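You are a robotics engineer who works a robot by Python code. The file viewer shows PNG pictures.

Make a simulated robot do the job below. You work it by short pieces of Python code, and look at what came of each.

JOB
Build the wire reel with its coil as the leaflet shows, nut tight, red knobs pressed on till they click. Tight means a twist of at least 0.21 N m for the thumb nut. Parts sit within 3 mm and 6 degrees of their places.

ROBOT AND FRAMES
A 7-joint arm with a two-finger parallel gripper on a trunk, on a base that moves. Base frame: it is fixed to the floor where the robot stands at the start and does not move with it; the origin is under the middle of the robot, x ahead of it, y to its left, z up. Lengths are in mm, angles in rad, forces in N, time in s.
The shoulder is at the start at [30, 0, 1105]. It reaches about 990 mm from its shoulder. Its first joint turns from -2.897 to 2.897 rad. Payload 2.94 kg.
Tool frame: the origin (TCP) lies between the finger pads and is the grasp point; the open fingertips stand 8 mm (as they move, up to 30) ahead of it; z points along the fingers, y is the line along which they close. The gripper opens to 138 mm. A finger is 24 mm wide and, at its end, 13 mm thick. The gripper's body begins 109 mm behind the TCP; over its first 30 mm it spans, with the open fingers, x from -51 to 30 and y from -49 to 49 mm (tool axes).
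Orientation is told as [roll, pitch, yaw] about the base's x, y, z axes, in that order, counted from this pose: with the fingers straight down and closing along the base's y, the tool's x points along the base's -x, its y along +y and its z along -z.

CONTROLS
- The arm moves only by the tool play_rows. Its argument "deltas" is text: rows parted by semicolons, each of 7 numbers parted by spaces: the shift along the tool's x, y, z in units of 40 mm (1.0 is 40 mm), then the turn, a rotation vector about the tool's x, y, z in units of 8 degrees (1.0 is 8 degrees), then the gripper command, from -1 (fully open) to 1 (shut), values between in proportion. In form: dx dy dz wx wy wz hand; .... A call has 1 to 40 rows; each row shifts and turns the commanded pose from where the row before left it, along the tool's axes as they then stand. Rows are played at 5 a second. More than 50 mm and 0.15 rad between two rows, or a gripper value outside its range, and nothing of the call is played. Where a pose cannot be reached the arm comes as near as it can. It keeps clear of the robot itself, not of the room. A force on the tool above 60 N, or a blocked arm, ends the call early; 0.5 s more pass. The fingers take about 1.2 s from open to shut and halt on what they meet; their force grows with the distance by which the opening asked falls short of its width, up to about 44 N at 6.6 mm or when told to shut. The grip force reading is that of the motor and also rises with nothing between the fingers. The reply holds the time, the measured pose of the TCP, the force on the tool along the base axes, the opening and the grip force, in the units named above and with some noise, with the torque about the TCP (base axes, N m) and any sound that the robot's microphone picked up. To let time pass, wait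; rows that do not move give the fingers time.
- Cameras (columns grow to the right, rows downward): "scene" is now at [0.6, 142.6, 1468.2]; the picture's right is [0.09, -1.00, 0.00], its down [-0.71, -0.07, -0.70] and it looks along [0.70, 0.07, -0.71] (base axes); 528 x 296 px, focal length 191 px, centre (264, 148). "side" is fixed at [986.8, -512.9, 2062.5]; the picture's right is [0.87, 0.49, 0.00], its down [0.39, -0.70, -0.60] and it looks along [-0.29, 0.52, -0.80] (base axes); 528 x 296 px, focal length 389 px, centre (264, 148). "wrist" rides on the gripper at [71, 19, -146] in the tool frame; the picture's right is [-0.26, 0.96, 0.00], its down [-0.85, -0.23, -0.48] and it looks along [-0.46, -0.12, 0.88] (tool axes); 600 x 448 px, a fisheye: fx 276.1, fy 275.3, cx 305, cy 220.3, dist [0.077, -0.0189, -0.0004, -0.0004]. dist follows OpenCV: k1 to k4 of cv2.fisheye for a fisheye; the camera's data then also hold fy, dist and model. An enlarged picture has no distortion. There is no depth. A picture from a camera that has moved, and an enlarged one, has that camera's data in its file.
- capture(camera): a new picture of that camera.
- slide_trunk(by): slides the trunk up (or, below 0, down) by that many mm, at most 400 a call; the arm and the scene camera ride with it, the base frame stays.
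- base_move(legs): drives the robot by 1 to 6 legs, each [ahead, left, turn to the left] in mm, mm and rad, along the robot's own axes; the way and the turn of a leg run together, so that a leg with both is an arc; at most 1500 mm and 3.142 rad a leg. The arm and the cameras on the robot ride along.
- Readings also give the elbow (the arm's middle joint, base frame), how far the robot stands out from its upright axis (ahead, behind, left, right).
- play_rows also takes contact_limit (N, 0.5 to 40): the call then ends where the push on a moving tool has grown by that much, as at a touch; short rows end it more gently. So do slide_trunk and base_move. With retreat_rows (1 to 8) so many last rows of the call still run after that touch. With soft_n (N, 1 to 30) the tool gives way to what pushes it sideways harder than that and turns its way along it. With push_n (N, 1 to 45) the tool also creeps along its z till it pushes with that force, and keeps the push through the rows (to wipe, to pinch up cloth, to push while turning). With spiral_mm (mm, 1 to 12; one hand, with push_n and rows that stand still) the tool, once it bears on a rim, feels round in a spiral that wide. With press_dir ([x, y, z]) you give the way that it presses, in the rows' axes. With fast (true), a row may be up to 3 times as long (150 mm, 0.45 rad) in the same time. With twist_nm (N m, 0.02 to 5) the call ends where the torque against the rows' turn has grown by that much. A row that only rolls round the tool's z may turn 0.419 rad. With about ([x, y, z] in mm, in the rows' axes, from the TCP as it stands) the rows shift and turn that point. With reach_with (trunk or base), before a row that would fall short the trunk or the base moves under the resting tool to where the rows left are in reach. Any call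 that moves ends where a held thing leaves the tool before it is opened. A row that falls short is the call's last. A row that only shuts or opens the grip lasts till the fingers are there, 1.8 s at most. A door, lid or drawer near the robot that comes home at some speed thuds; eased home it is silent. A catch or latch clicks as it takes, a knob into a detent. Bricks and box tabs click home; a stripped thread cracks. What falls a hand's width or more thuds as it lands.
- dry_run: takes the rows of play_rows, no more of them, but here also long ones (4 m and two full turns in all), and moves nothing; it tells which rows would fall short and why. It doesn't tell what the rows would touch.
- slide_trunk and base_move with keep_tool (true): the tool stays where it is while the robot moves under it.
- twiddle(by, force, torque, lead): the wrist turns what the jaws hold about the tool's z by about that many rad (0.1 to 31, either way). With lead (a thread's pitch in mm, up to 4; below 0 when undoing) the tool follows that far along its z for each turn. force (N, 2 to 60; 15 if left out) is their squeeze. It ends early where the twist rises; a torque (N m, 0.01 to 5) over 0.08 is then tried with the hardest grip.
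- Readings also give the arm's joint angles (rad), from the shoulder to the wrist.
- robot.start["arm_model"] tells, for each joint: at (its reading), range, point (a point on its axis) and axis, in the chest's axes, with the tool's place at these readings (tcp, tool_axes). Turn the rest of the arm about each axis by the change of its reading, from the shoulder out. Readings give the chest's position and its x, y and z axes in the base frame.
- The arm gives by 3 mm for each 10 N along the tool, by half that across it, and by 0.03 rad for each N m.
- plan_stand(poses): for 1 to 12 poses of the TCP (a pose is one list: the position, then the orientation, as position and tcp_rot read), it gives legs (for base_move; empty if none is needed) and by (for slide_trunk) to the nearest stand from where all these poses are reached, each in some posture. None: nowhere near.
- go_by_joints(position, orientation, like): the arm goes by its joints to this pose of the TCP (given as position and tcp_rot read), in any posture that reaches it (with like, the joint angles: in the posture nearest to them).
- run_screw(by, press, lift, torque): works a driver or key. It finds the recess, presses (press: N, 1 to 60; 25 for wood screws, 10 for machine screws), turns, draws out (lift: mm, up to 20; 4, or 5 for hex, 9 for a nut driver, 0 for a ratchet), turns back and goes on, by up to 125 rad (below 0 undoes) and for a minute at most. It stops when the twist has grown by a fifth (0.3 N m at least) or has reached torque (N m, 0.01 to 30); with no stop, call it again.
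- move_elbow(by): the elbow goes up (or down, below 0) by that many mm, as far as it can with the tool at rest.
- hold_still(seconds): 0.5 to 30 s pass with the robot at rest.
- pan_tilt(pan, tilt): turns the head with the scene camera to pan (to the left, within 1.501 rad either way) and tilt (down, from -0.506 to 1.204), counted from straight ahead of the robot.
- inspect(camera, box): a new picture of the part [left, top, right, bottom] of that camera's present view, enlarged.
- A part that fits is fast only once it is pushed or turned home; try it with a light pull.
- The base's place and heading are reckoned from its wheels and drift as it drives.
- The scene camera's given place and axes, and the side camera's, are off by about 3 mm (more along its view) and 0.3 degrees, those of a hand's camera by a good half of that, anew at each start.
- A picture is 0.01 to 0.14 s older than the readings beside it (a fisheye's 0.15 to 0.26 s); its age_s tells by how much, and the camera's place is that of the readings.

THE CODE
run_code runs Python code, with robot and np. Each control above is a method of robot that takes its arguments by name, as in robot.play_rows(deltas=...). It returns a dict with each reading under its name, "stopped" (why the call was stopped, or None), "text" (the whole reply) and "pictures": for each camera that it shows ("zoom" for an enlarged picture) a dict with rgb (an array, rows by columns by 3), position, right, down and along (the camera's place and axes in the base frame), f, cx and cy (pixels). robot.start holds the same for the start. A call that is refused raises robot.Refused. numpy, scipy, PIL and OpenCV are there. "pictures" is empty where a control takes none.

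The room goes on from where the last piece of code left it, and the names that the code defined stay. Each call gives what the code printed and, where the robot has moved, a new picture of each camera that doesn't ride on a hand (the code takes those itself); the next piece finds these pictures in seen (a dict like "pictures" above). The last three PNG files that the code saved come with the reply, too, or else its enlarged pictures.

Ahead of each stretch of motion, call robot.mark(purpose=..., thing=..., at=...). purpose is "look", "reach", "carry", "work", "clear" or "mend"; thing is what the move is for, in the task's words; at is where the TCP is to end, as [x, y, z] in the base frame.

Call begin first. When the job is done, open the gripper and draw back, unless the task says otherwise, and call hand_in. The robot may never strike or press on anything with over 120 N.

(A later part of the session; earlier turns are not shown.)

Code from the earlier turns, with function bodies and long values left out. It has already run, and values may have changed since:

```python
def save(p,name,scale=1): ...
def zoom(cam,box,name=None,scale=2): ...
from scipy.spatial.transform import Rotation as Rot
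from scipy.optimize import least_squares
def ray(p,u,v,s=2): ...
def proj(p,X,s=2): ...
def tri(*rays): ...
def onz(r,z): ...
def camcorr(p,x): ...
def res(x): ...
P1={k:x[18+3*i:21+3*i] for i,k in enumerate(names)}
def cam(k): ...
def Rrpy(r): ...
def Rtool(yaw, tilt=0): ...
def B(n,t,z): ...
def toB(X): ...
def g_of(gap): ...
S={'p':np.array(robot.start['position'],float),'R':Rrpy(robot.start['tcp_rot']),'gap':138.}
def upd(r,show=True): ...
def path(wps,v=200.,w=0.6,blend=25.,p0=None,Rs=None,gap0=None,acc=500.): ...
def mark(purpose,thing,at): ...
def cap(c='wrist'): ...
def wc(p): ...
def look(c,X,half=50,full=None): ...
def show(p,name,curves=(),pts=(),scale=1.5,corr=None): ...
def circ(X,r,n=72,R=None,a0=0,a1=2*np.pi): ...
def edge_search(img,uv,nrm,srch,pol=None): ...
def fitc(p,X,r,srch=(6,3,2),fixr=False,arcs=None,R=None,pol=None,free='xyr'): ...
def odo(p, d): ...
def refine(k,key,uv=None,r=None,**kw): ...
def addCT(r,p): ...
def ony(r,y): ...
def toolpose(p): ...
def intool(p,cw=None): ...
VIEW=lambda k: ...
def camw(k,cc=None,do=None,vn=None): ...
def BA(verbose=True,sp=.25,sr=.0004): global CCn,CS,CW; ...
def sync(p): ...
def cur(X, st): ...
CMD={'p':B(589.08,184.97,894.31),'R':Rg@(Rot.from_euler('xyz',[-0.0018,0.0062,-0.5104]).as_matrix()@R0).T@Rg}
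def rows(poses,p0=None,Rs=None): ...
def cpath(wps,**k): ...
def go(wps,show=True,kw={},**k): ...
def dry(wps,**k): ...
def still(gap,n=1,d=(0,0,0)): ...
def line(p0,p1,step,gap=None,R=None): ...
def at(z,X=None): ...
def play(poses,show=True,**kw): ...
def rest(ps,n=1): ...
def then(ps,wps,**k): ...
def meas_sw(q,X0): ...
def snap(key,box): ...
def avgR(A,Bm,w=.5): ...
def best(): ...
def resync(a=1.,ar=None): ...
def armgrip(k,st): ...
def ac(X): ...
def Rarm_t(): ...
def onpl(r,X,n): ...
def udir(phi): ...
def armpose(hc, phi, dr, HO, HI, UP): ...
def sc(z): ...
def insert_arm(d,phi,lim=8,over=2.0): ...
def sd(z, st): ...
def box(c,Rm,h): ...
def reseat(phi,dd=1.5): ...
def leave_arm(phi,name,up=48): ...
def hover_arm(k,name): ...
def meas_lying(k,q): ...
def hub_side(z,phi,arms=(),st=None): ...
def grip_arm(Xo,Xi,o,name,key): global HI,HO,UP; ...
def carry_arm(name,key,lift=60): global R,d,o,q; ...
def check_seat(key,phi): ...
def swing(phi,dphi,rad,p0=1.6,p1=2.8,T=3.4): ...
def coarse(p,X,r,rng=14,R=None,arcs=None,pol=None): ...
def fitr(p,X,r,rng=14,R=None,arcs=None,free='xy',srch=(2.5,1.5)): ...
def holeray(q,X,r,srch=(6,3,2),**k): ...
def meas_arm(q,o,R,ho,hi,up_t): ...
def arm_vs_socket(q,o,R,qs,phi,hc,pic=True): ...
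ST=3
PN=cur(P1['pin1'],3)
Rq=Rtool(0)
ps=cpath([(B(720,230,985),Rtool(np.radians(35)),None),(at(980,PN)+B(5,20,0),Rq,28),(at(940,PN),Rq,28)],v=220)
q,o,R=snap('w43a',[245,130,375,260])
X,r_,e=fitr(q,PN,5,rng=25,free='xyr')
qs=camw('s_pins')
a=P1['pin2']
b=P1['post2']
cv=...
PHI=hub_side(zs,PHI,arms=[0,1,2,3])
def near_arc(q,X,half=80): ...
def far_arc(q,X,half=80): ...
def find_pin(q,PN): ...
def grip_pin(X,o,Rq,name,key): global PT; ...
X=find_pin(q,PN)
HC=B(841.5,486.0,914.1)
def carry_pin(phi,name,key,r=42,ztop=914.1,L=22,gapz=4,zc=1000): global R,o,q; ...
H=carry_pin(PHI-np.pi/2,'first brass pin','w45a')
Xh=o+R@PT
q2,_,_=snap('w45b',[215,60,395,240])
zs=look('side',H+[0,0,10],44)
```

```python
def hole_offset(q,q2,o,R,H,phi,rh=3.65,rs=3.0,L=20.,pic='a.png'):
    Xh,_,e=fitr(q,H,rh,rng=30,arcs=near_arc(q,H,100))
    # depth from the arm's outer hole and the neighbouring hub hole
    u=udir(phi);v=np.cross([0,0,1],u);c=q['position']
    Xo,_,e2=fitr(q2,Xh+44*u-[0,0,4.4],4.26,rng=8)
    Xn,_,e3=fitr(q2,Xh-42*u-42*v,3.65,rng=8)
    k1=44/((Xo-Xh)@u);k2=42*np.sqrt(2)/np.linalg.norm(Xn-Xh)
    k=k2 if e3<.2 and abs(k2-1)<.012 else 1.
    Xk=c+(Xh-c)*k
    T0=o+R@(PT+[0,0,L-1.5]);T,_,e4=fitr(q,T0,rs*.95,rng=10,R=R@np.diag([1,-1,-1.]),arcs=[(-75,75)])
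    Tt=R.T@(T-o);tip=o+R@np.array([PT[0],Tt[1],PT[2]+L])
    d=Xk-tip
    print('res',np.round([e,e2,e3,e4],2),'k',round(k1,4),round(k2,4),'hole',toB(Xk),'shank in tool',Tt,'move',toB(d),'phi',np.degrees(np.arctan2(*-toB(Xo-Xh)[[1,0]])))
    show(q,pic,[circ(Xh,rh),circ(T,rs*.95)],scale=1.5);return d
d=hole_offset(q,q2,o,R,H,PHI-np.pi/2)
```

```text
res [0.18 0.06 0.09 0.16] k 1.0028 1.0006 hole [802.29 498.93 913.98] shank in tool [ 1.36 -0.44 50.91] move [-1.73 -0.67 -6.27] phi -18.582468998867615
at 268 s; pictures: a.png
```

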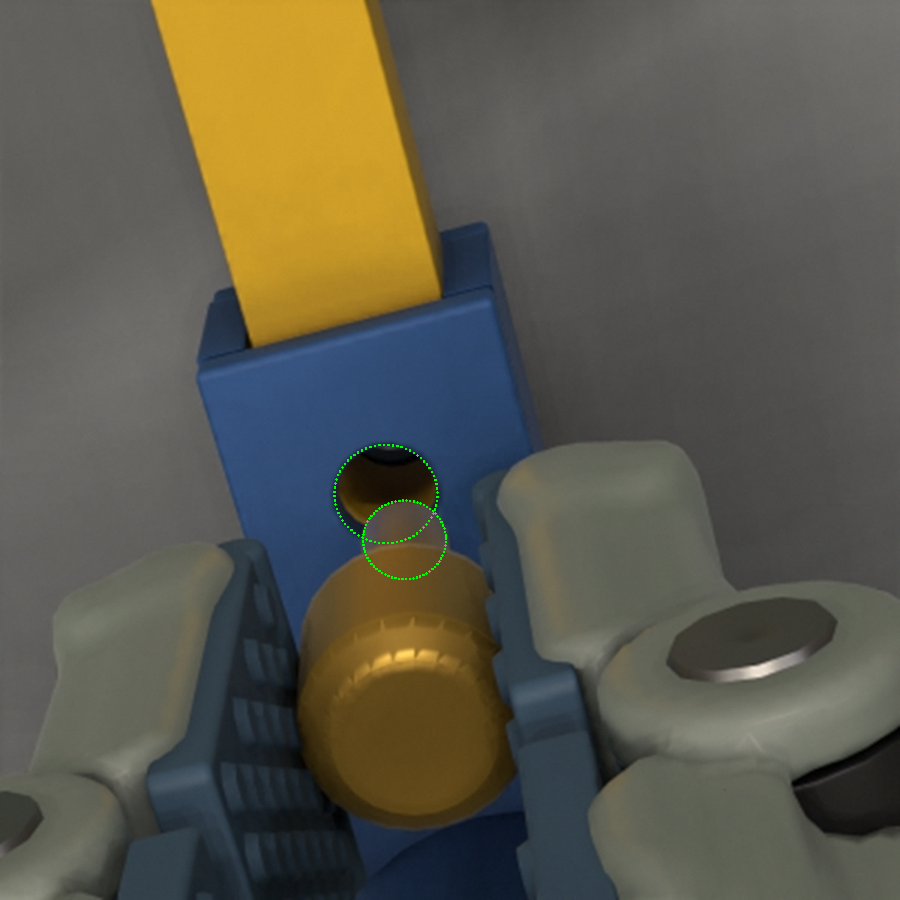

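```python
def push_in(d,L,lim=5,over=1.5,slow=7):
    p=CMD['p']+d*[1,1,0];tot=-d[2]+L
    ps=[(p+[0,0,-1],CMD['R'],S['gap'])]+line(p+[0,0,-1],p+[0,0,d[2]-3],2)+line(p+[0,0,d[2]-3],p+[0,0,-tot+3],4)+line(p+[0,0,-tot+3],p+[0,0,-tot-over],1.5)
    r=play(rest(ps),contact_limit=lim);left=CMD['p'][2]-(p[2]-tot);print('left to the nominal seat %.2f'%left);return left
mark('work','first brass pin',CMD['p']+d-[0,0,20])
left=push_in(d,20)
q,o,R=snap('w46a',[268,150,348,230]);show(q,'a.png',scale=1.5)
show(look('side',H+[0,0,10],44),'b.png',scale=2)
```

```text
t=270.8 B [801.78 498.8  946.2 ] F [-1.19  0.12  1.  ] T [ 0.01 -0.01  0.02] gap 13.9 24.2 err [1.16 0.63 1.46] [-3.  2.  3.]
left to the nominal seat -1.50
cam-pose [802.39 497.8  946.88] err [ 1.77 -0.38  2.14] [-5.  2.  1.]
at 271 s; pictures: scene, side, a.png, b.png
```

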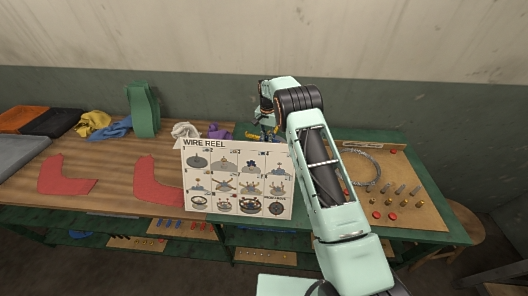

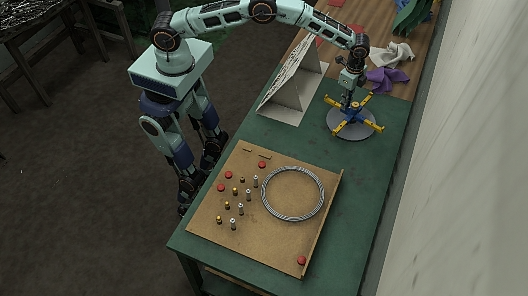

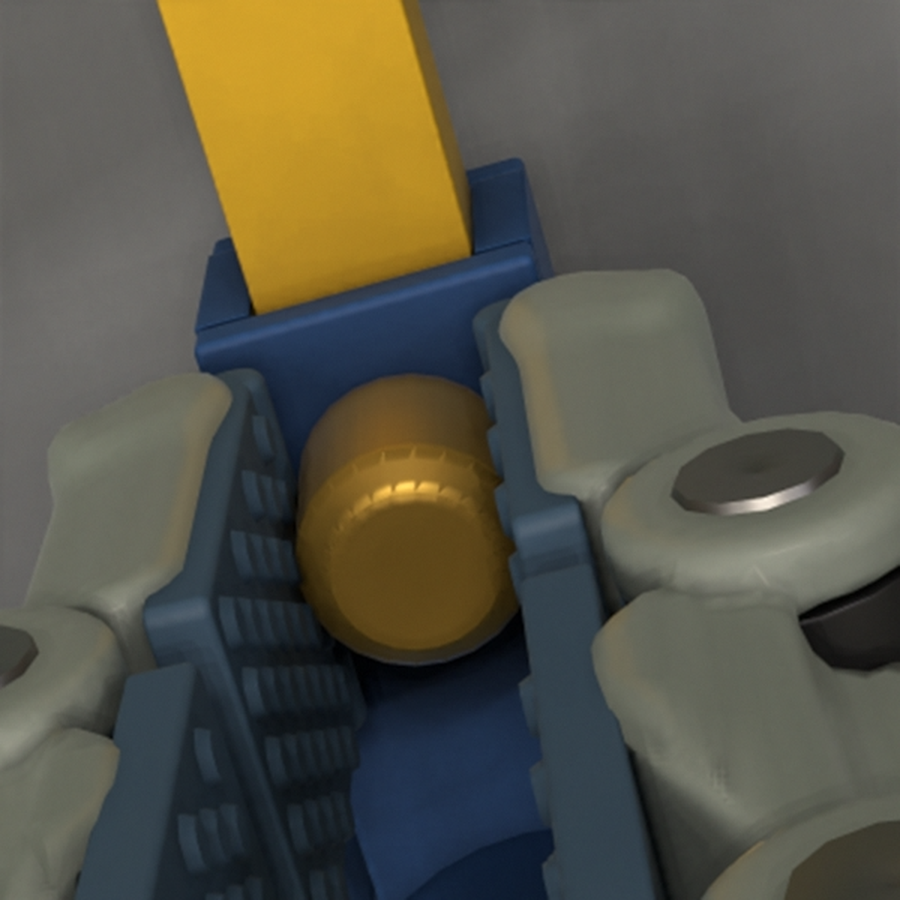

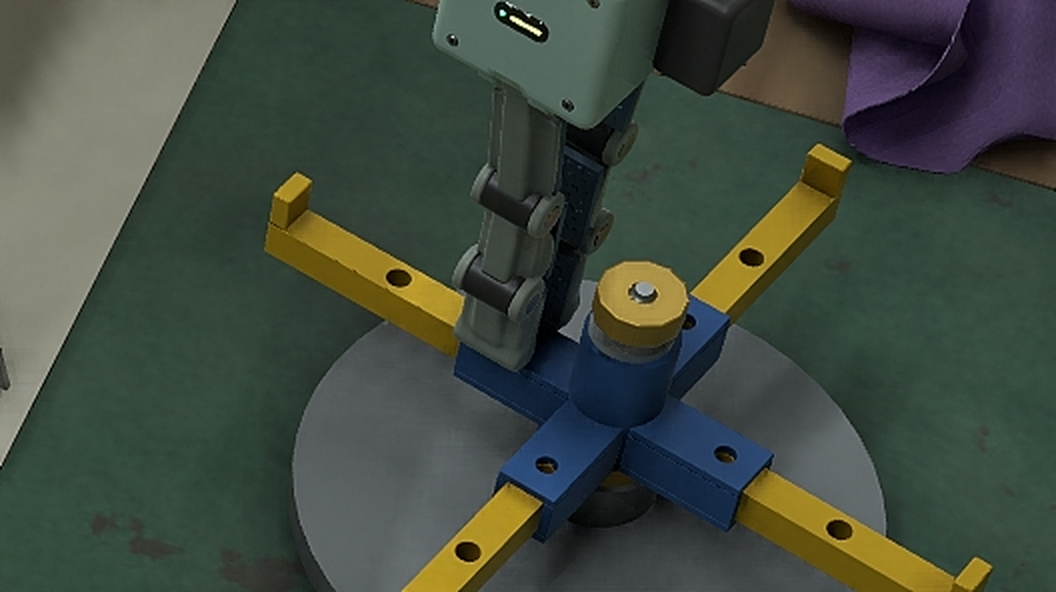

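```python
def release_and_hover(name_old,name,X,Rq,zh,gap_open=26,gap_h=28,up=1000,via=None,zs=None):
    p=CMD['p'].copy();mark('clear',name_old,at(up,p))
    g0=S['r']['finger_gap']
    ps=[(p+[0,0,.5],CMD['R'],g0+1),(p+[0,0,1],CMD['R'],g0+8),(p+[0,0,2],CMD['R'],gap_open)]
    play(then(ps,[(at(up,p),None,gap_open)]),show=False)
    mark('reach',name,at(zs or zh-26,X))
    Rm=avgR(CMD['R'],Rq,.5)
    ps=cpath([(via if via is not None else B(735,260,up),Rm,None),(at(max(zh+30,975),X)+B(5,20,0),Rq,gap_h),(at(zh,X),Rq,gap_h)],v=230)
    t=robot.dry_run(deltas=rows(ps))['text'];assert 'every row' in t,t
    play(rest(ps,3))
PN=cur(P1['pin2'],3)
release_and_hover('first brass pin','second brass pin',PN,Rq,940,up=990)
q,o,R=snap('w47a',[245,130,375,260]);resync(.5)
X=find_pin(q,PN)
grip_pin(X,o,Rq,'second brass pin','w48a')
zs=look('side',HC,44);show(zs,'b.png',scale=2)
def hub_angle(z,phi,ks=(0,1,2,3),st=None):
    qs=sd(z,st or ST);P=[];cv=[]
    for k in ks:
        _,X,e=holeray(qs,HC+86*udir(phi+k*np.pi/2)-[0,0,4.6],4.25,srch=(5,));P.append(X);cv.append(circ(X,4.25,24))
    def f(x): return np.concatenate([(np.r_[x[:2],0]+86*udir(x[2]+k*np.pi/2)-X)[:2] for k,X in zip(ks,P)])
    s=least_squares(f,[HC[0],HC[1],phi]);print('hub',toB(np.r_[s.x[:2],0]),'phi %.2f'%np.degrees(s.x[2]),'res',np.round(s.fun,2));show(qs,'b.png',cv,scale=2);return s.x[2]
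PHI=hub_angle(zs,PHI)
```

```text
t=276.6 B [560.92 -10.31 940.2 ] F [ 1.36 -0.44 -0.4 ] T [-0.01  0.    0.03] gap 26.9 0.0 err [ 0.64 -0.06  0.2 ] [-1. -4. -4.]
     ['mean force: [-0.04, -0.01, -0.19]']
cam-pose [561.18 -11.53 940.02] err [ 0.89 -1.28  0.02] [-1. -4. -5.]
pin base [558.48  -9.96 858.76] 0.14 head [558.78  -9.93 882.16] 0.13
t=279.1 B [558.75 -10.89 913.8 ] F [-1.15 -0.49  1.  ] T [-0.   -0.02  0.  ] gap 14.0 25.0 err [ 0.48 -1.91 -0.5 ] [2. 2. 5.]
     ['mean force: [0.08, -0.28, 0.01]']
cam-pose [559.59  -9.66 913.55] err [ 1.32 -0.68 -0.75] [-1.  2.  3.]
head bottom in tool [ 0.23 -0.13 31.69] 0.13 rim [ 0.41  0.14 31.69] 0.22
hub [841.01 486.05   0.  ] phi 73.20 res [ 0.17  0.18 -0.24  0.    0.12 -0.14 -0.05 -0.05]
at 279 s; pictures: scene, side, a.png, b.png
```

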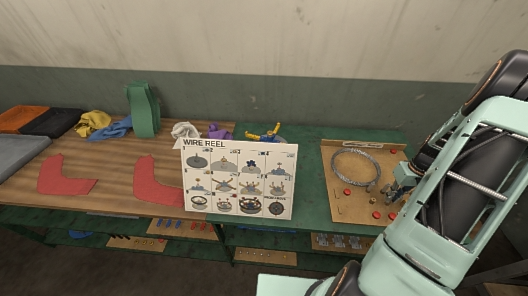

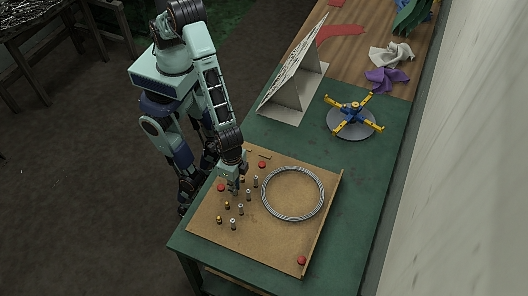

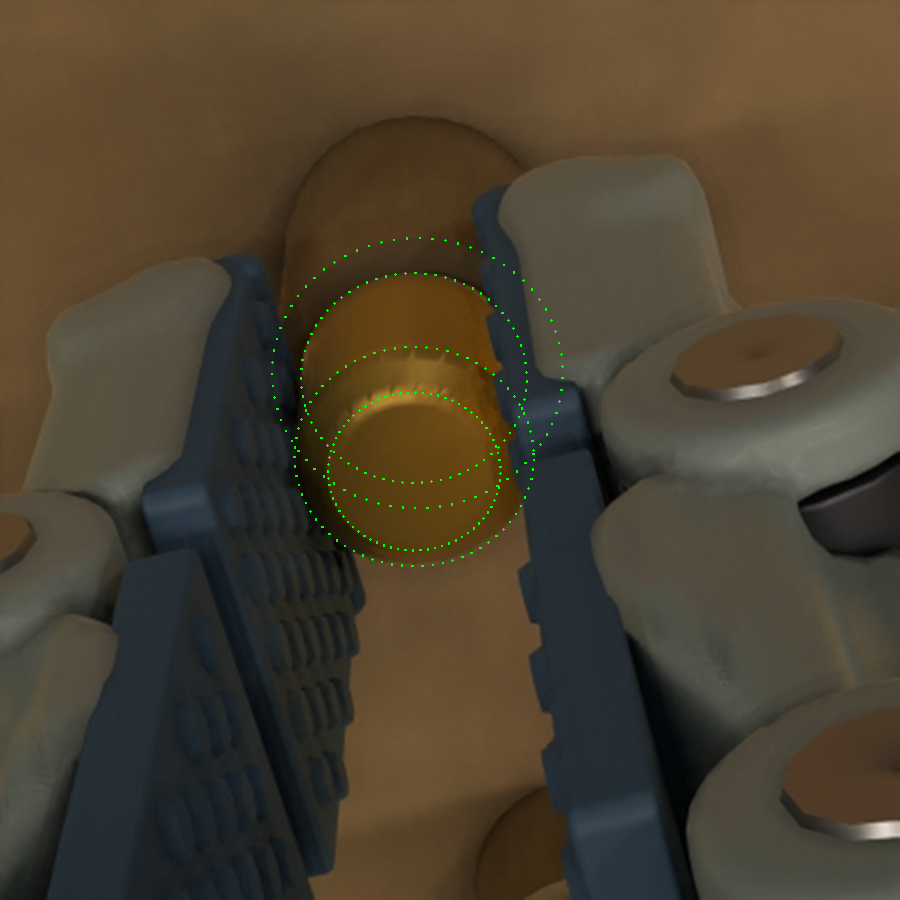

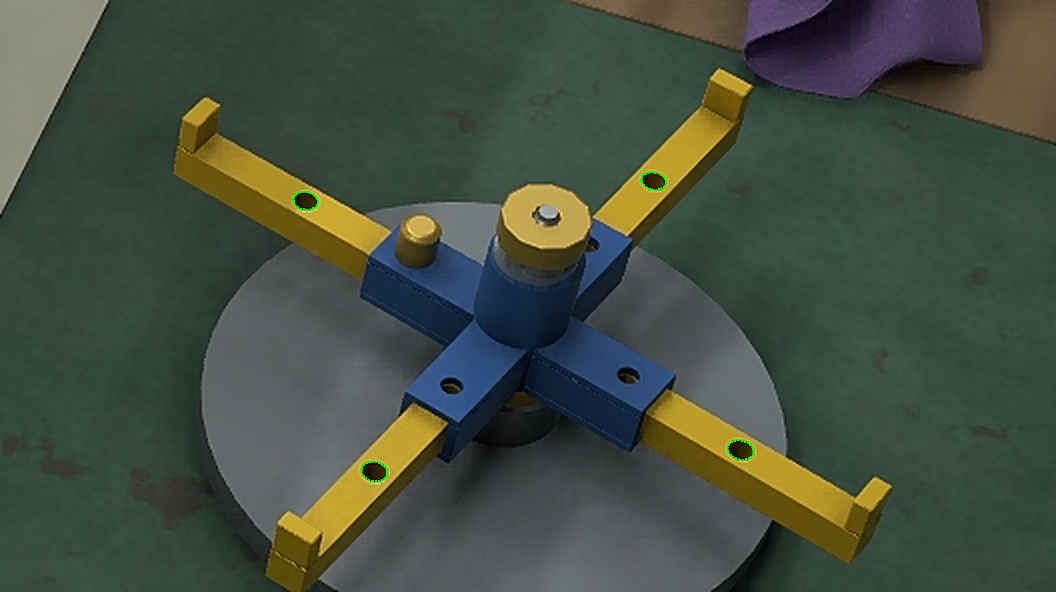

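```python
HC=B(841.3,486.0,914.1)
H=carry_pin(PHI,'second brass pin','w49a',gapz=3)
q2,_,_=snap('w49b',[215,60,395,240])
d=hole_offset(q,q2,o,R,H,PHI)
```

```text
t=283.6 B [829.73 446.31 970.7 ] F [ 0.54  0.35 -0.2 ] T [0.   0.04 0.02] gap 14.0 24.5 err [ 0.63  0.27 -0.09] [ 2. -1. -3.]
     ['mean force: [-0.22, -0.18, -0.32]']
cam-pose [829.36 445.55 969.75] err [ 0.26 -0.5  -1.04] [ 4. -5. -4.]
cam-pose [829.36 445.55 969.75] err [ 0.26 -0.5  -1.04] [ 4. -5. -4.]
res [0.25 0.07 0.4  0.19] k 1.0008 1.0516 hole [828.44 444.86 914.1 ] shank in tool [ 0.62  0.09 50.19] move [-1.01 -0.72 -3.96] phi 72.31733490052707
at 284 s; pictures: scene, side, a.png
```

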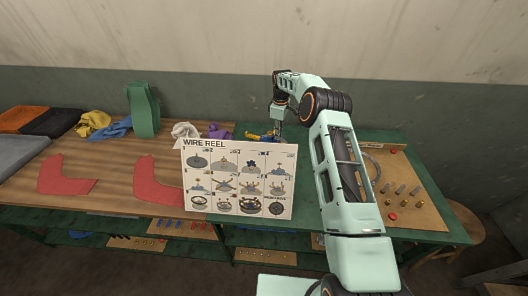

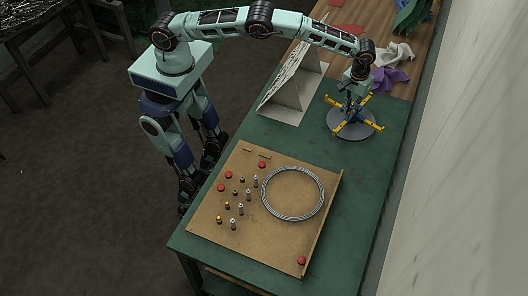

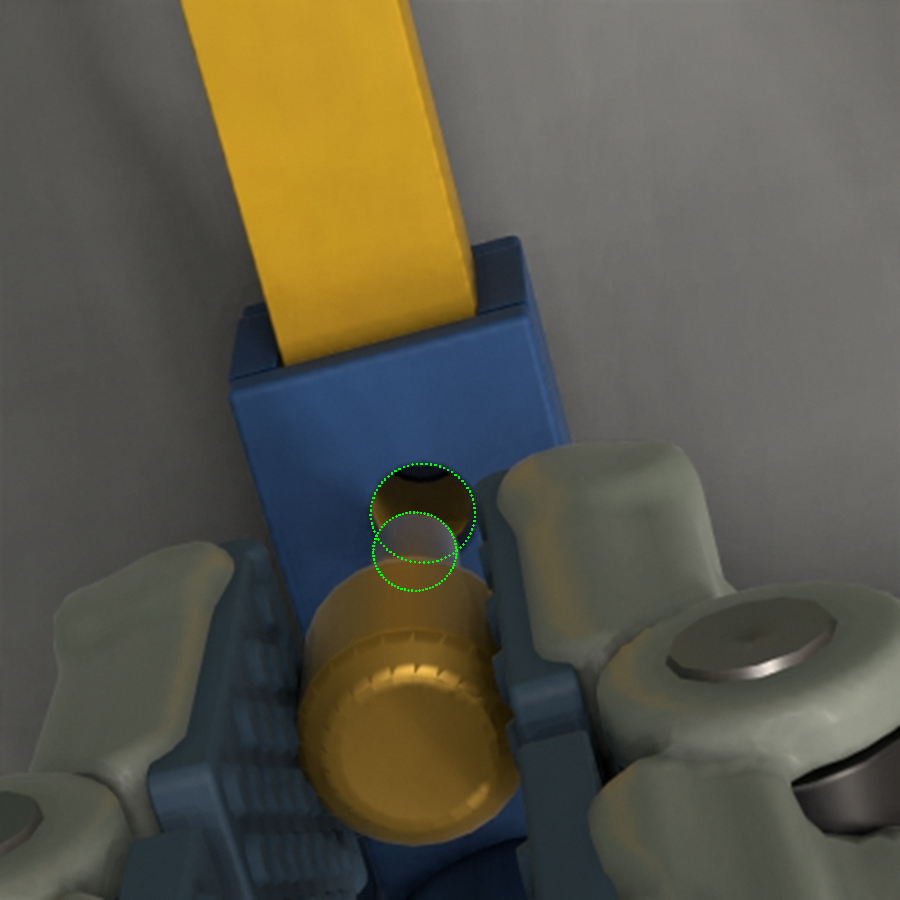

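```python
def swing_by(phi,dphi,rad,lift=1.0,T=2.4,off=(0,0,0)):
    u=udir(phi);P0_=CMD['p']+CMD['R']@[PT[0],PT[1],0];c=P0_-u*rad+np.array(off,float);n=int(round(T/.2));ps=[]
    for i in range(1,n+1):
        s=i/n;s=s-np.sin(2*np.pi*s)/(2*np.pi)*.7;Rz=Rot.from_euler('z',dphi*s).as_matrix()
        ps.append((c+Rz@(CMD['p']-c)+[0,0,lift*min(1,i/2)],Rz@CMD['R'],S['gap']))
    t=robot.dry_run(deltas=rows(ps))['text'];assert 'every row' in t,t
    mark('work','hub',ps[-1][0]);return play(rest(ps,1))
d=d*[.85,.85,1]+[0,0,-.5]
mark('work','second brass pin',CMD['p']+d-[0,0,20])
left=push_in(d,20)
if left<1.0:
    swing_by(PHI,np.radians(70)-np.pi/2-PHI,42)
q,o,R=snap('w50a',[268,150,348,230]);show(q,'a.png',scale=1.5)
show(look('side',HC,44),'b.png',scale=2)
```

```text
t=286.4 B [828.77 444.8  945.7 ] F [-0.65 -0.44 -0.2 ] T [-0.02  0.01 -0.02] gap 14.0 24.7 err [ 0.53 -0.63  0.86] [ 2. -1. -3.]
left to the nominal seat -1.50
Traceback (most recent call last):
  File "code79", line 13, in <module>
    swing_by(PHI,np.radians(70)-np.pi/2-PHI,42)
    ~~~~~~~~^^^^^^^^^^^^^^^^^^^^^^^^^^^^^^^^^^^
  File "code79", line 8, in swing_by
    mark('work','hub',ps[-1][0]);return play(rest(ps,1))
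                                        ~~~~^^^^^^^^^^^^
  File "code36", line 6, in play
    r=robot.play_rows(deltas=rows(poses),**kw);S['gap']=poses[-1][2]
Refused: row 4 steps farther than a row can; nothing moved
at 286 s; pictures: scene, side
```

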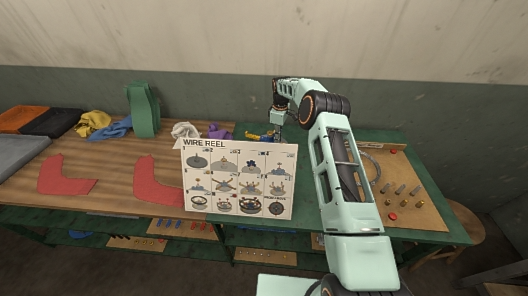

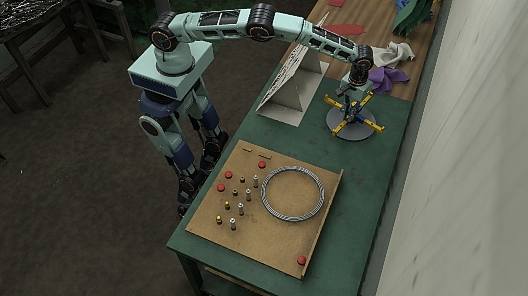

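```python
def swing_by(phi,dphi,rad,lift=0.5,off=(0,0,0)):
    u=udir(phi);P0_=CMD['p']+CMD['R']@[PT[0],PT[1],0];c=P0_-u*rad+np.array(off,float);n=int(np.ceil(abs(dphi)*1.55/.14));ps=[]
    for i in range(1,n+1):
        s=i/n;s=s-np.sin(2*np.pi*s)/(2*np.pi)*.55;Rz=Rot.from_euler('z',dphi*s).as_matrix()
        ps.append((c+Rz@(CMD['p']-c)+[0,0,lift*min(1,i/2)],Rz@CMD['R'],S['gap']))
    t=robot.dry_run(deltas=rows(ps))['text'];assert 'every row' in t,t
    mark('work','hub',ps[-1][0]);return play(rest(ps,1))
swing_by(PHI,np.radians(70)-np.pi/2-PHI,42)
q,o,R=snap('w50a',[268,150,348,230]);show(q,'a.png',scale=1.5)
show(look('side',HC,44),'b.png',scale=2)
```

```text
t=290.5 B [801.89 499.89 944.6 ] F [-0.21 -1.08 -0.2 ] T [-0.04 -0.01  0.01] gap 14.0 24.6 err [ 0.66  0.1  -0.74] [ 0.  1. -2.]
cam-pose [803.07 499.23 945.75] err [ 1.84 -0.56  0.41] [-1.  2. -0.]
at 291 s; pictures: scene, side, a.png, b.png
```

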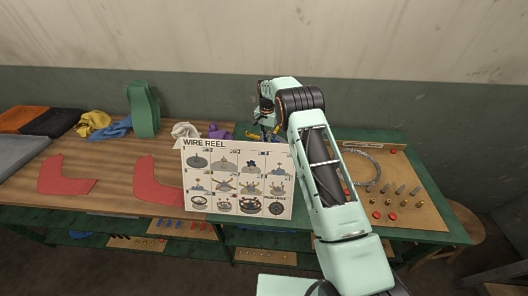

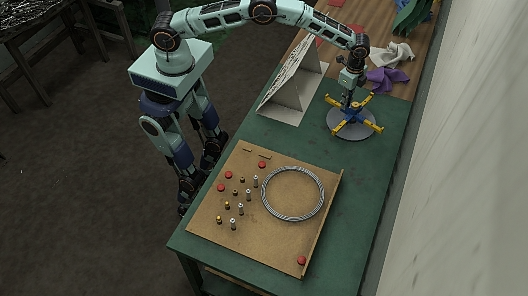

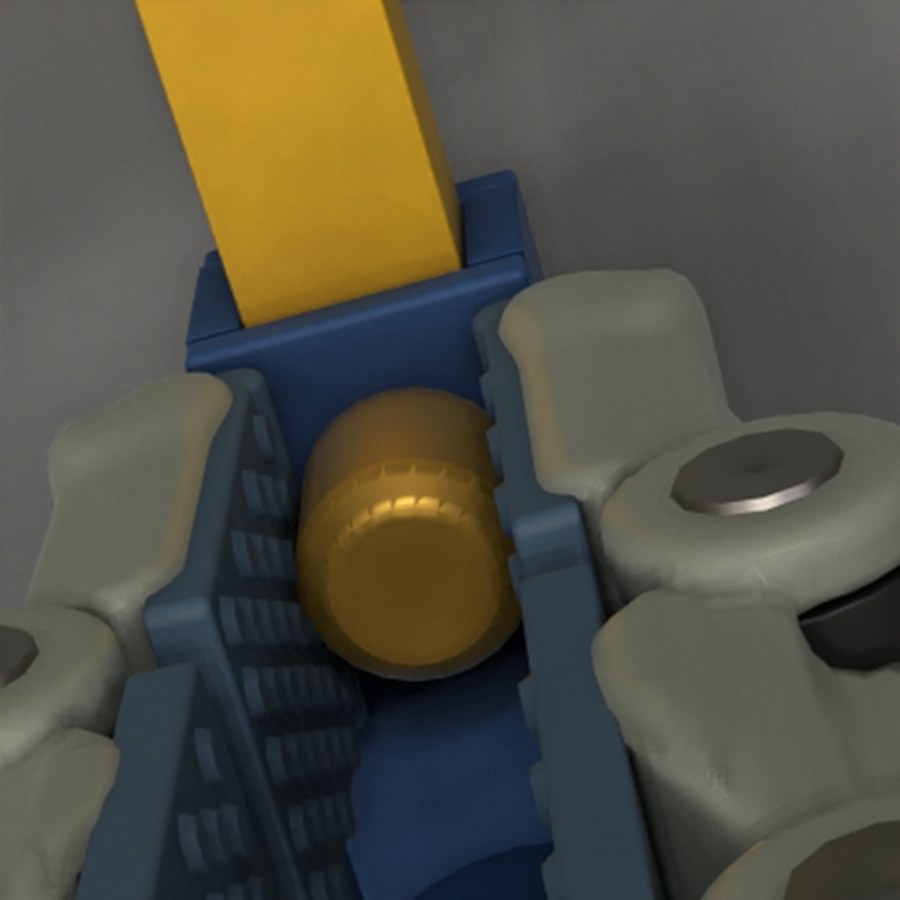

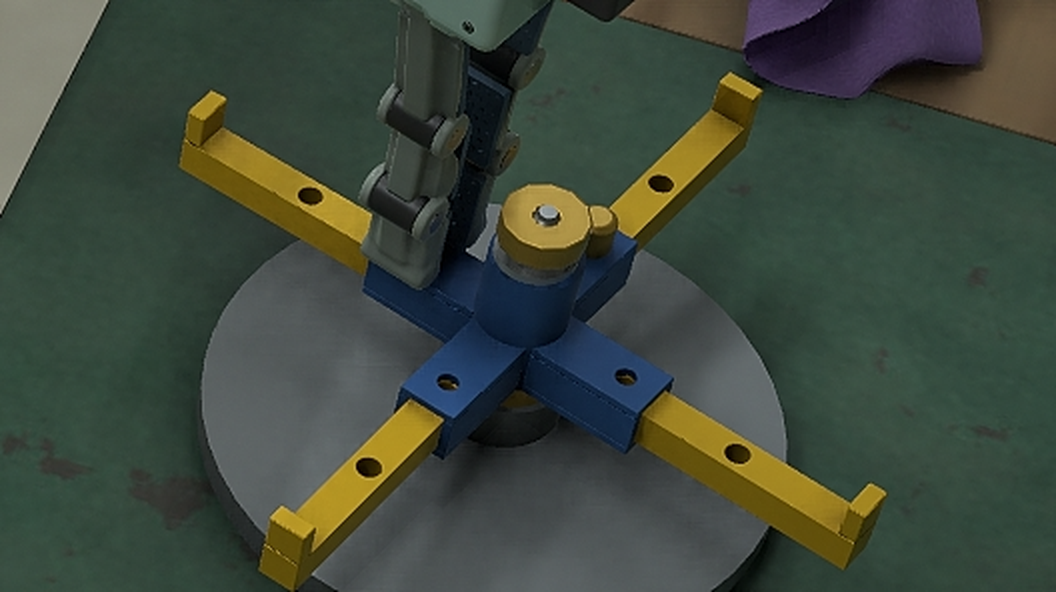

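```python
PN=cur(P1['pin3'],3)
release_and_hover('second brass pin','third brass pin',PN,Rq,940,up=990)
q,o,R=snap('w51a',[245,130,375,260]);resync(.5)
X=find_pin(q,PN);assert np.linalg.norm(X-PN)<4
grip_pin(X,o,Rq,'third brass pin','w52a')
assert 13<S['r']['finger_gap']<15
PHI=hub_angle(look('side',HC,44),np.radians(71))
H=carry_pin(PHI,'third brass pin','w53a',gapz=3)
q2,_,_=snap('w53b',[215,60,395,240])
d=hole_offset(q,q2,o,R,H,PHI)
```

```text
t=296.4 B [559.29 -71.05 940.3 ] F [0.11 0.09 0.1 ] T [-0.01 -0.05  0.04] gap 27.6 0.0 err [-1.03 -0.71  0.3 ] [-5.  5.  1.]
     ['mean force: [-0.02, -0.22, -0.04]']
cam-pose [559.04 -71.   939.65] err [-1.28 -0.66 -0.35] [-5.  5. -2.]
pin base [558.1  -69.59 858.78] 0.08 head [558.38 -69.59 882.18] 0.17
t=298.9 B [558.52 -70.67 914.6 ] F [ 0.56  0.55 -0.8 ] T [-0.05  0.01  0.  ] gap 13.7 25.0 err [-0.56 -1.4   0.3 ] [5. 2. 2.]
     ['mean force: [0.0, 0.1, -0.03]']
cam-pose [560.23 -69.9  914.04] err [ 1.15 -0.63 -0.26] [2. 3. 1.]
head bottom in tool [ 1.33 -0.17 32.12] 0.11 rim [ 1.05 -0.13 32.11] 0.22
hub [841.14 486.5    0.  ] phi 71.45 res [ 0.05  0.4  -0.26  0.03  0.05 -0.22  0.16 -0.21]
t=304.0 B [829.54 447.44 971.7 ] F [0.68 0.74 0.6 ] T [-0.01  0.01 -0.01] gap 13.7 25.3 err [ 1.34 -0.06  0.48] [ 1.  3. -4.]
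     ['mean force: [-0.03, 0.27, -0.12]']
cam-pose [829.73 447.27 972.33] err [ 1.53 -0.23  1.12] [-1. -2. -5.]
cam-pose [829.73 447.27 972.33] err [ 1.53 -0.23  1.12] [-1. -2. -5.]
res [0.21 0.14 0.41 0.16] k 0.9922 0.9991 hole [827.61 446.03 914.1 ] shank in tool [ 1.75 -0.16 50.62] move [-1.98  0.14 -6.12] phi 71.8798848028053
at 304 s; pictures: scene, side, b.png, a.png
```

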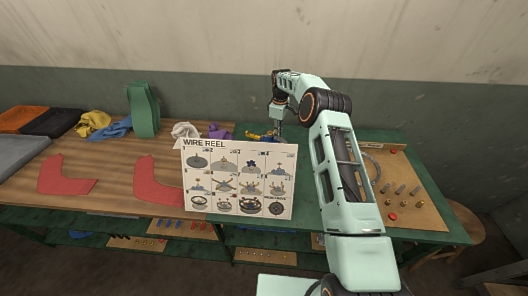

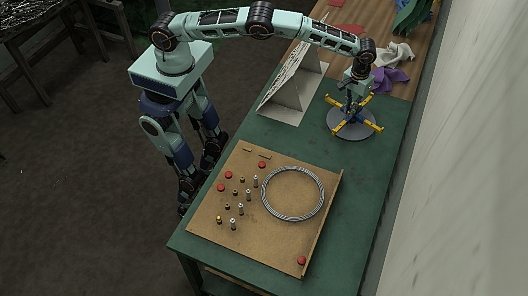

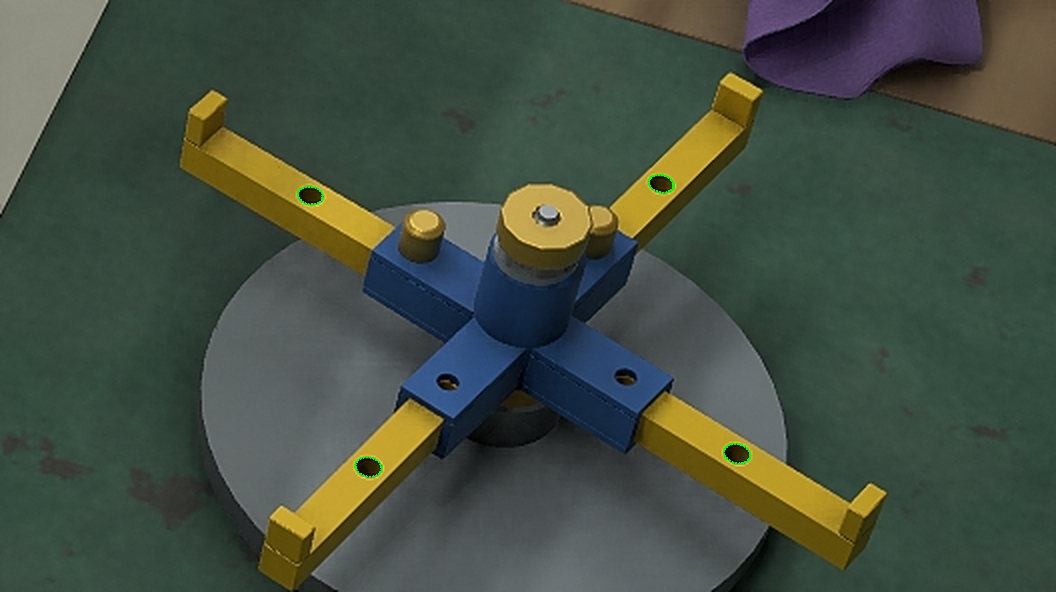

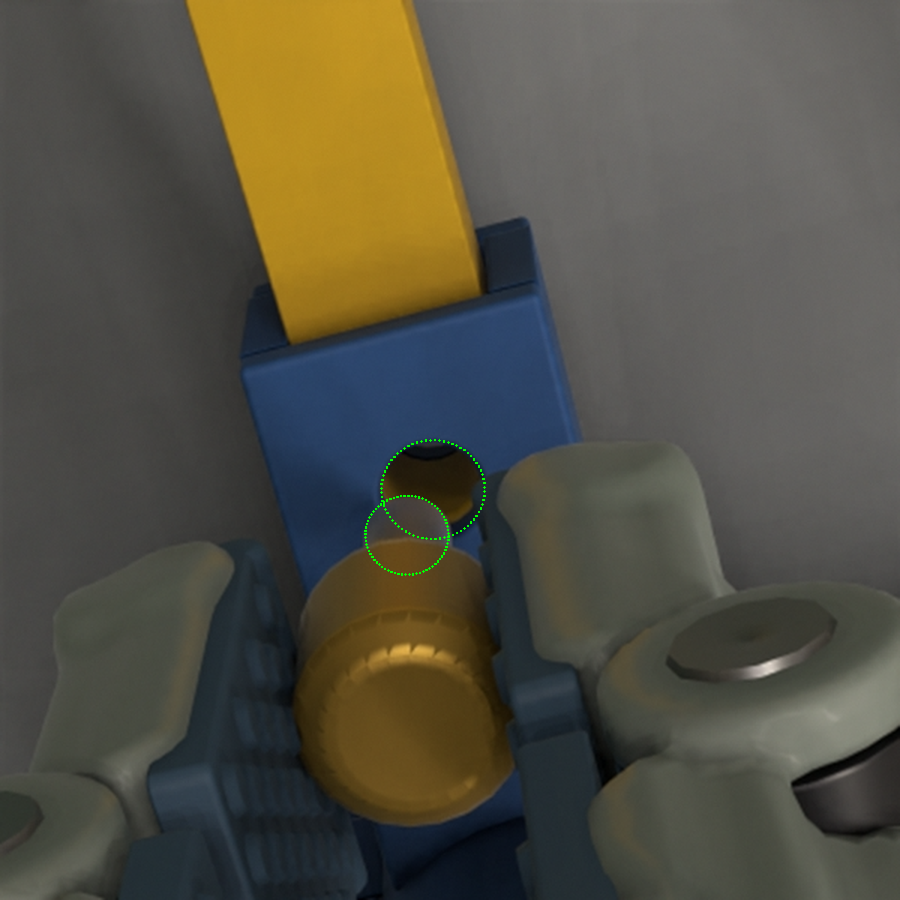

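```python
d=d*[.85,.85,1]
mark('work','third brass pin',CMD['p']+d-[0,0,20])
left=push_in(d,20)
assert left<1.2
swing_by(PHI,np.radians(69)-np.pi/2-PHI,42)
show(look('side',HC,44),'c.png',scale=2)
```

```text
t=307.0 B [828.79 447.92 946.2 ] F [-0.15 -0.49  1.7 ] T [-0.01  0.05  0.  ] gap 13.7 25.4 err [2.27 0.3  2.6 ] [ 1.  3. -4.]
left to the nominal seat -1.50
t=310.9 B [804.66 500.42 944.8 ] F [-1.22 -0.18  2.5 ] T [-0.01  0.03  0.02] gap 13.7 25.5 err [ 2.95 -0.43  0.7 ] [-3.  3.  4.]
at 311 s; pictures: scene, side, c.png
```

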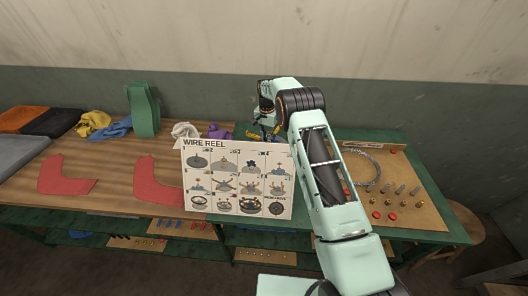

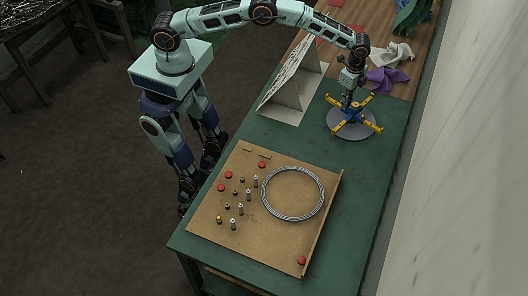

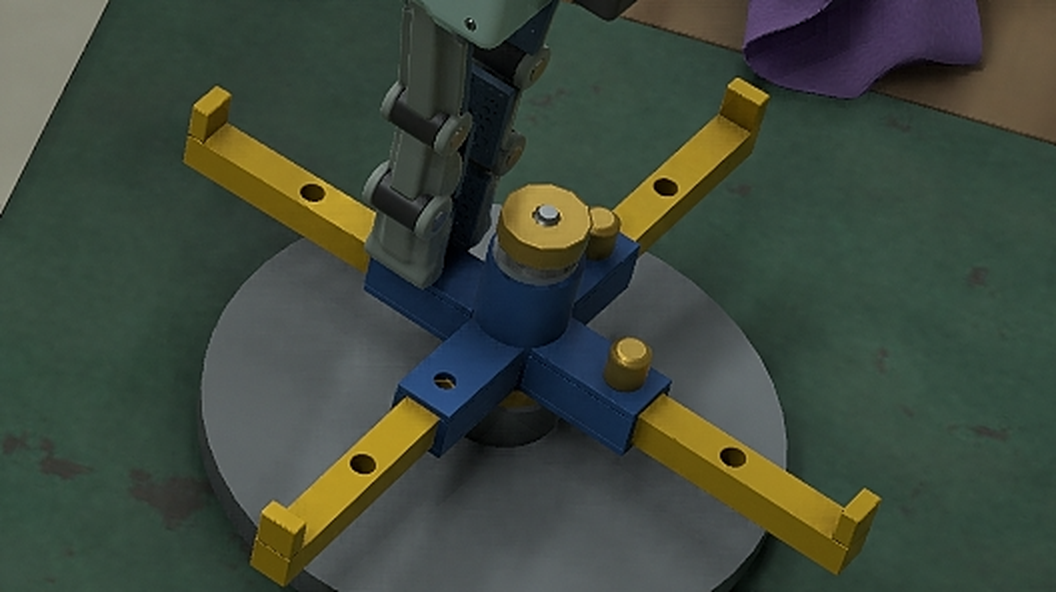

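```python
PN=cur(P1['pin4'],3)
release_and_hover('third brass pin','fourth brass pin',PN,Rq,940,up=990)
q,o,R=snap('w54a',[245,130,375,260]);resync(.5)
X=find_pin(q,PN);assert np.linalg.norm(X-PN)<4
grip_pin(X,o,Rq,'fourth brass pin','w55a')
assert 13<S['r']['finger_gap']<15
PHI=hub_angle(look('side',HC,44),np.radians(69.5))
HC=B(840.7,486.0,914.1)
H=carry_pin(PHI,'fourth brass pin','w56a',gapz=3)
q2,_,_=snap('w56b',[215,60,395,240])
d=hole_offset(q,q2,o,R,H,PHI)
```

```text
t=316.9 B [ 560.96 -129.92  940.2 ] F [0.24 0.38 0.2 ] T [-0.02  0.02 -0.02] gap 27.5 0.0 err [0.7  0.36 0.2 ] [ 0.  2. -1.]
     ['mean force: [-0.21, 0.06, 0.07]']
cam-pose [ 561.71 -129.86  939.26] err [ 1.45  0.42 -0.74] [-3.  3. -3.]
pin base [ 558.47 -129.94  858.75] 0.12 head [ 558.79 -129.91  882.15] 0.12
t=319.3 B [ 556.93 -129.01  914.9 ] F [-0.65 -0.44 -0.7 ] T [-0.02  0.01  0.  ] gap 13.9 25.8 err [-0.95  1.13  0.6 ] [ 2.  2. -1.]
     ['mean force: [-0.15, 0.14, -0.1]']
cam-pose [ 557.2  -128.79  913.51] err [-0.68  1.35 -0.79] [-1.  3. -4.]
head bottom in tool [-1.22 -0.07 32.04] 0.41 rim [-1.08 -0.12 32.04] 0.23
hub [840.93 486.3    0.  ] phi 70.07 res [ 0.02  0.38 -0.28 -0.01 -0.04 -0.15  0.29 -0.22]
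t=324.6 B [826.98 446.99 974.5 ] F [ 0.34 -0.64 -0.6 ] T [0.04 0.01 0.  ] gap 13.9 26.4 err [1.08 1.6  3.36] [ 5. -6.  2.]
     ['mean force: [-0.28, 0.07, -0.43]']
cam-pose [826.12 445.87 973.26] err [0.22 0.47 2.13] [ 5. -9. -1.]
cam-pose [826.12 445.87 973.26] err [0.22 0.47 2.13] [ 5. -9. -1.]
res [0.1  0.05 0.39 0.17] k 0.9933 0.996 hole [825.72 447.29 914.1 ] shank in tool [-0.69 -0.01 50.54] move [-1.29  0.04 -7.14] phi 70.2291933504727
at 325 s; pictures: scene, side, b.png, a.png
```

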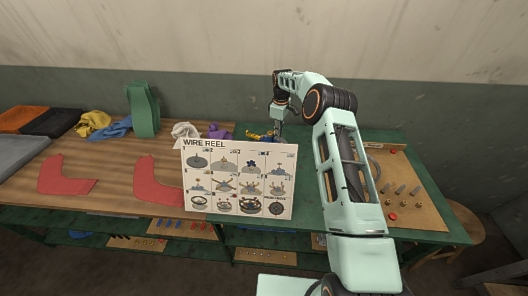

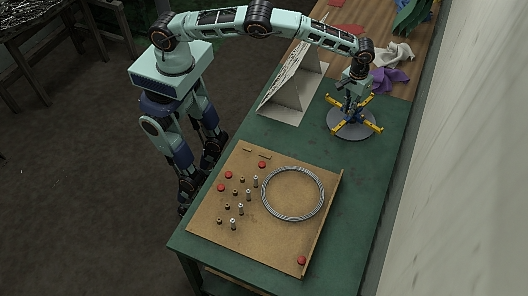

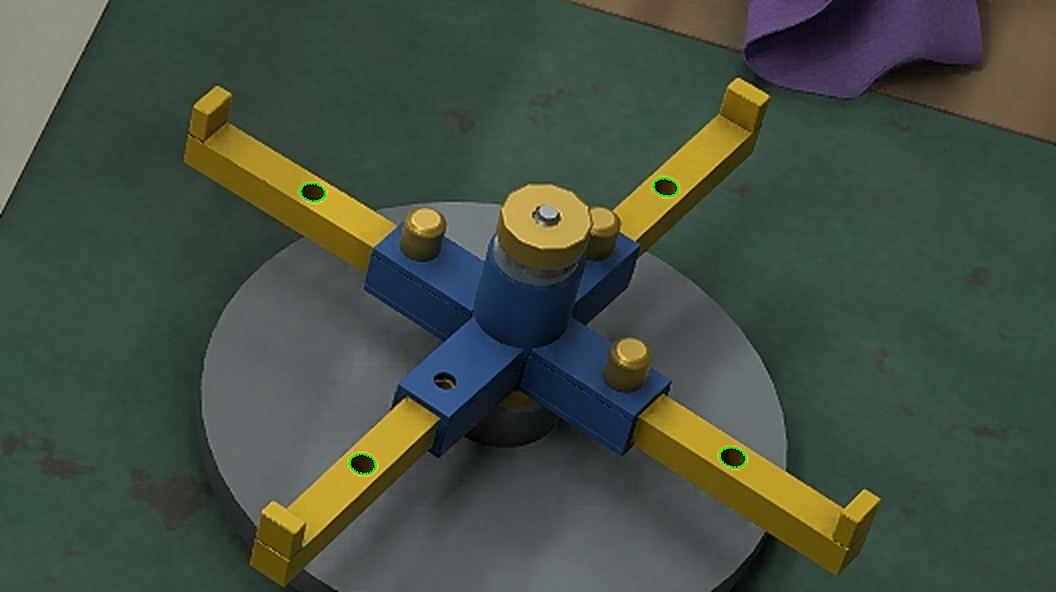

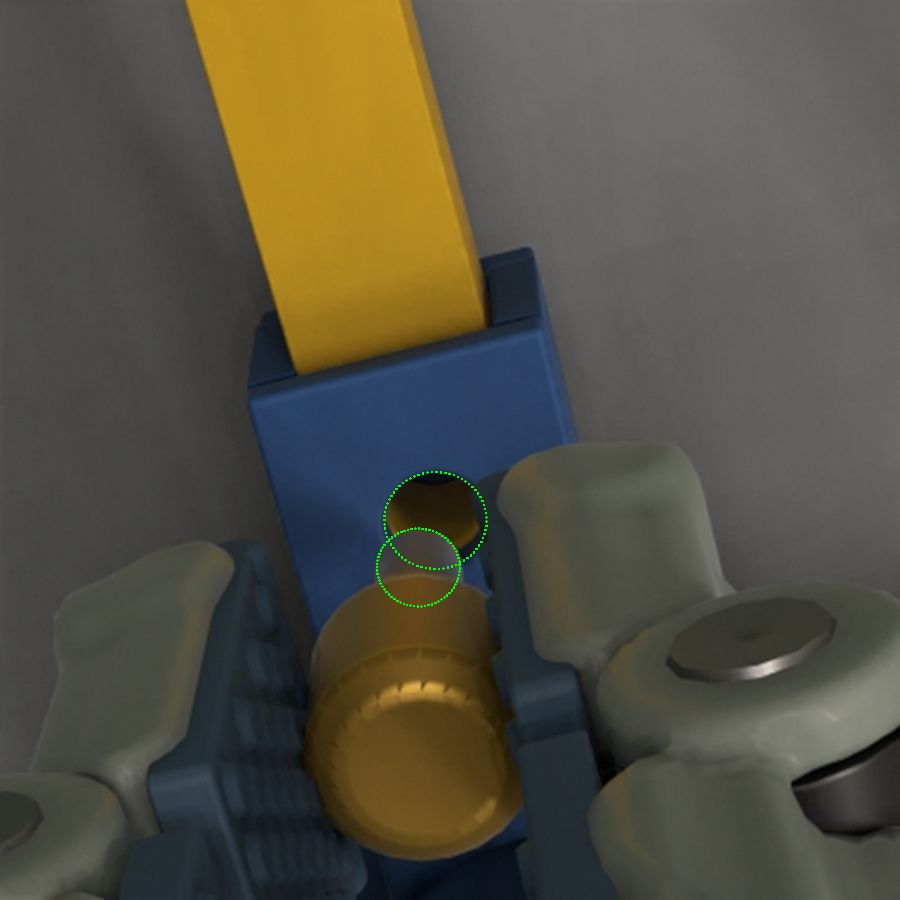

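```python
d=d*[.85,.85,1]
mark('work','fourth brass pin',CMD['p']+d-[0,0,20])
left=push_in(d,20,over=1.0)
assert left<1.2
PO=cur(P1['post1'],3)
release_and_hover('fourth brass pin','first steel post',PO,Rq,966,up=990,gap_h=30,zs=921)
q,o,R=snap('w57a',[245,120,375,250]);resync(.5,.3)
Xt,r_,e=fitr(q,PO,2.7,rng=25,free='xyr');print(toB(Xt),r_,e,toB(PO))
Xs,r2,e=fitr(q,Xt-[0,0,10],7.6,rng=6,free='xyr');print(toB(Xs),r2,e)
Xb=at(858.8,Xt);Xb,r3,e=fitr(q,Xb,9,rng=8,arcs=near_arc(q,Xb,75));print(toB(Xb),r3,e)
show(q,'a.png',[circ(Xt,r_),circ(Xs,r2),circ(Xb,9),circ(Xb+[0,0,13.5],9),circ(Xb+[0,0,13.5],r2),circ(Xs,4)],scale=2)
zs=look('side',HC,44);PHI=hub_angle(zs,PHI)
```

```text
t=327.5 B [824.88 447.11 945.5 ] F [-0.3   0.03  0.5 ] T [-0.   -0.01  0.02] gap 13.9 26.0 err [0.08 1.68 2.51] [ 7. -7.  2.]
left to the nominal seat -1.00
t=333.3 B [614.02  49.54 967.4 ] F [-0.52 -0.15  0.1 ] T [-0.01 -0.02  0.02] gap 29.6 0.0 err [ 0.85 -0.21  1.4 ] [ 3. -3. -2.]
     ['mean force: [-0.35, -0.2, 0.07]']
cam-pose [613.95  49.52 968.11] err [ 0.78 -0.23  2.11] [-0. -4. -1.]
[618.21  51.5  926.48] 2.679573432397647 0.42643726345512234 [613.17  49.75 926.48]
[617.17  50.62 916.48] 7.659131659304357 0.4784610850066022
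[617.12  49.94 858.8 ] 9 0.5503794134094975
hub [840.84 486.34   0.  ] phi 69.66 res [ 0.06  0.33 -0.3  -0.06 -0.06 -0.08  0.29 -0.2 ]
at 333 s; pictures: scene, side, a.png, b.png
```

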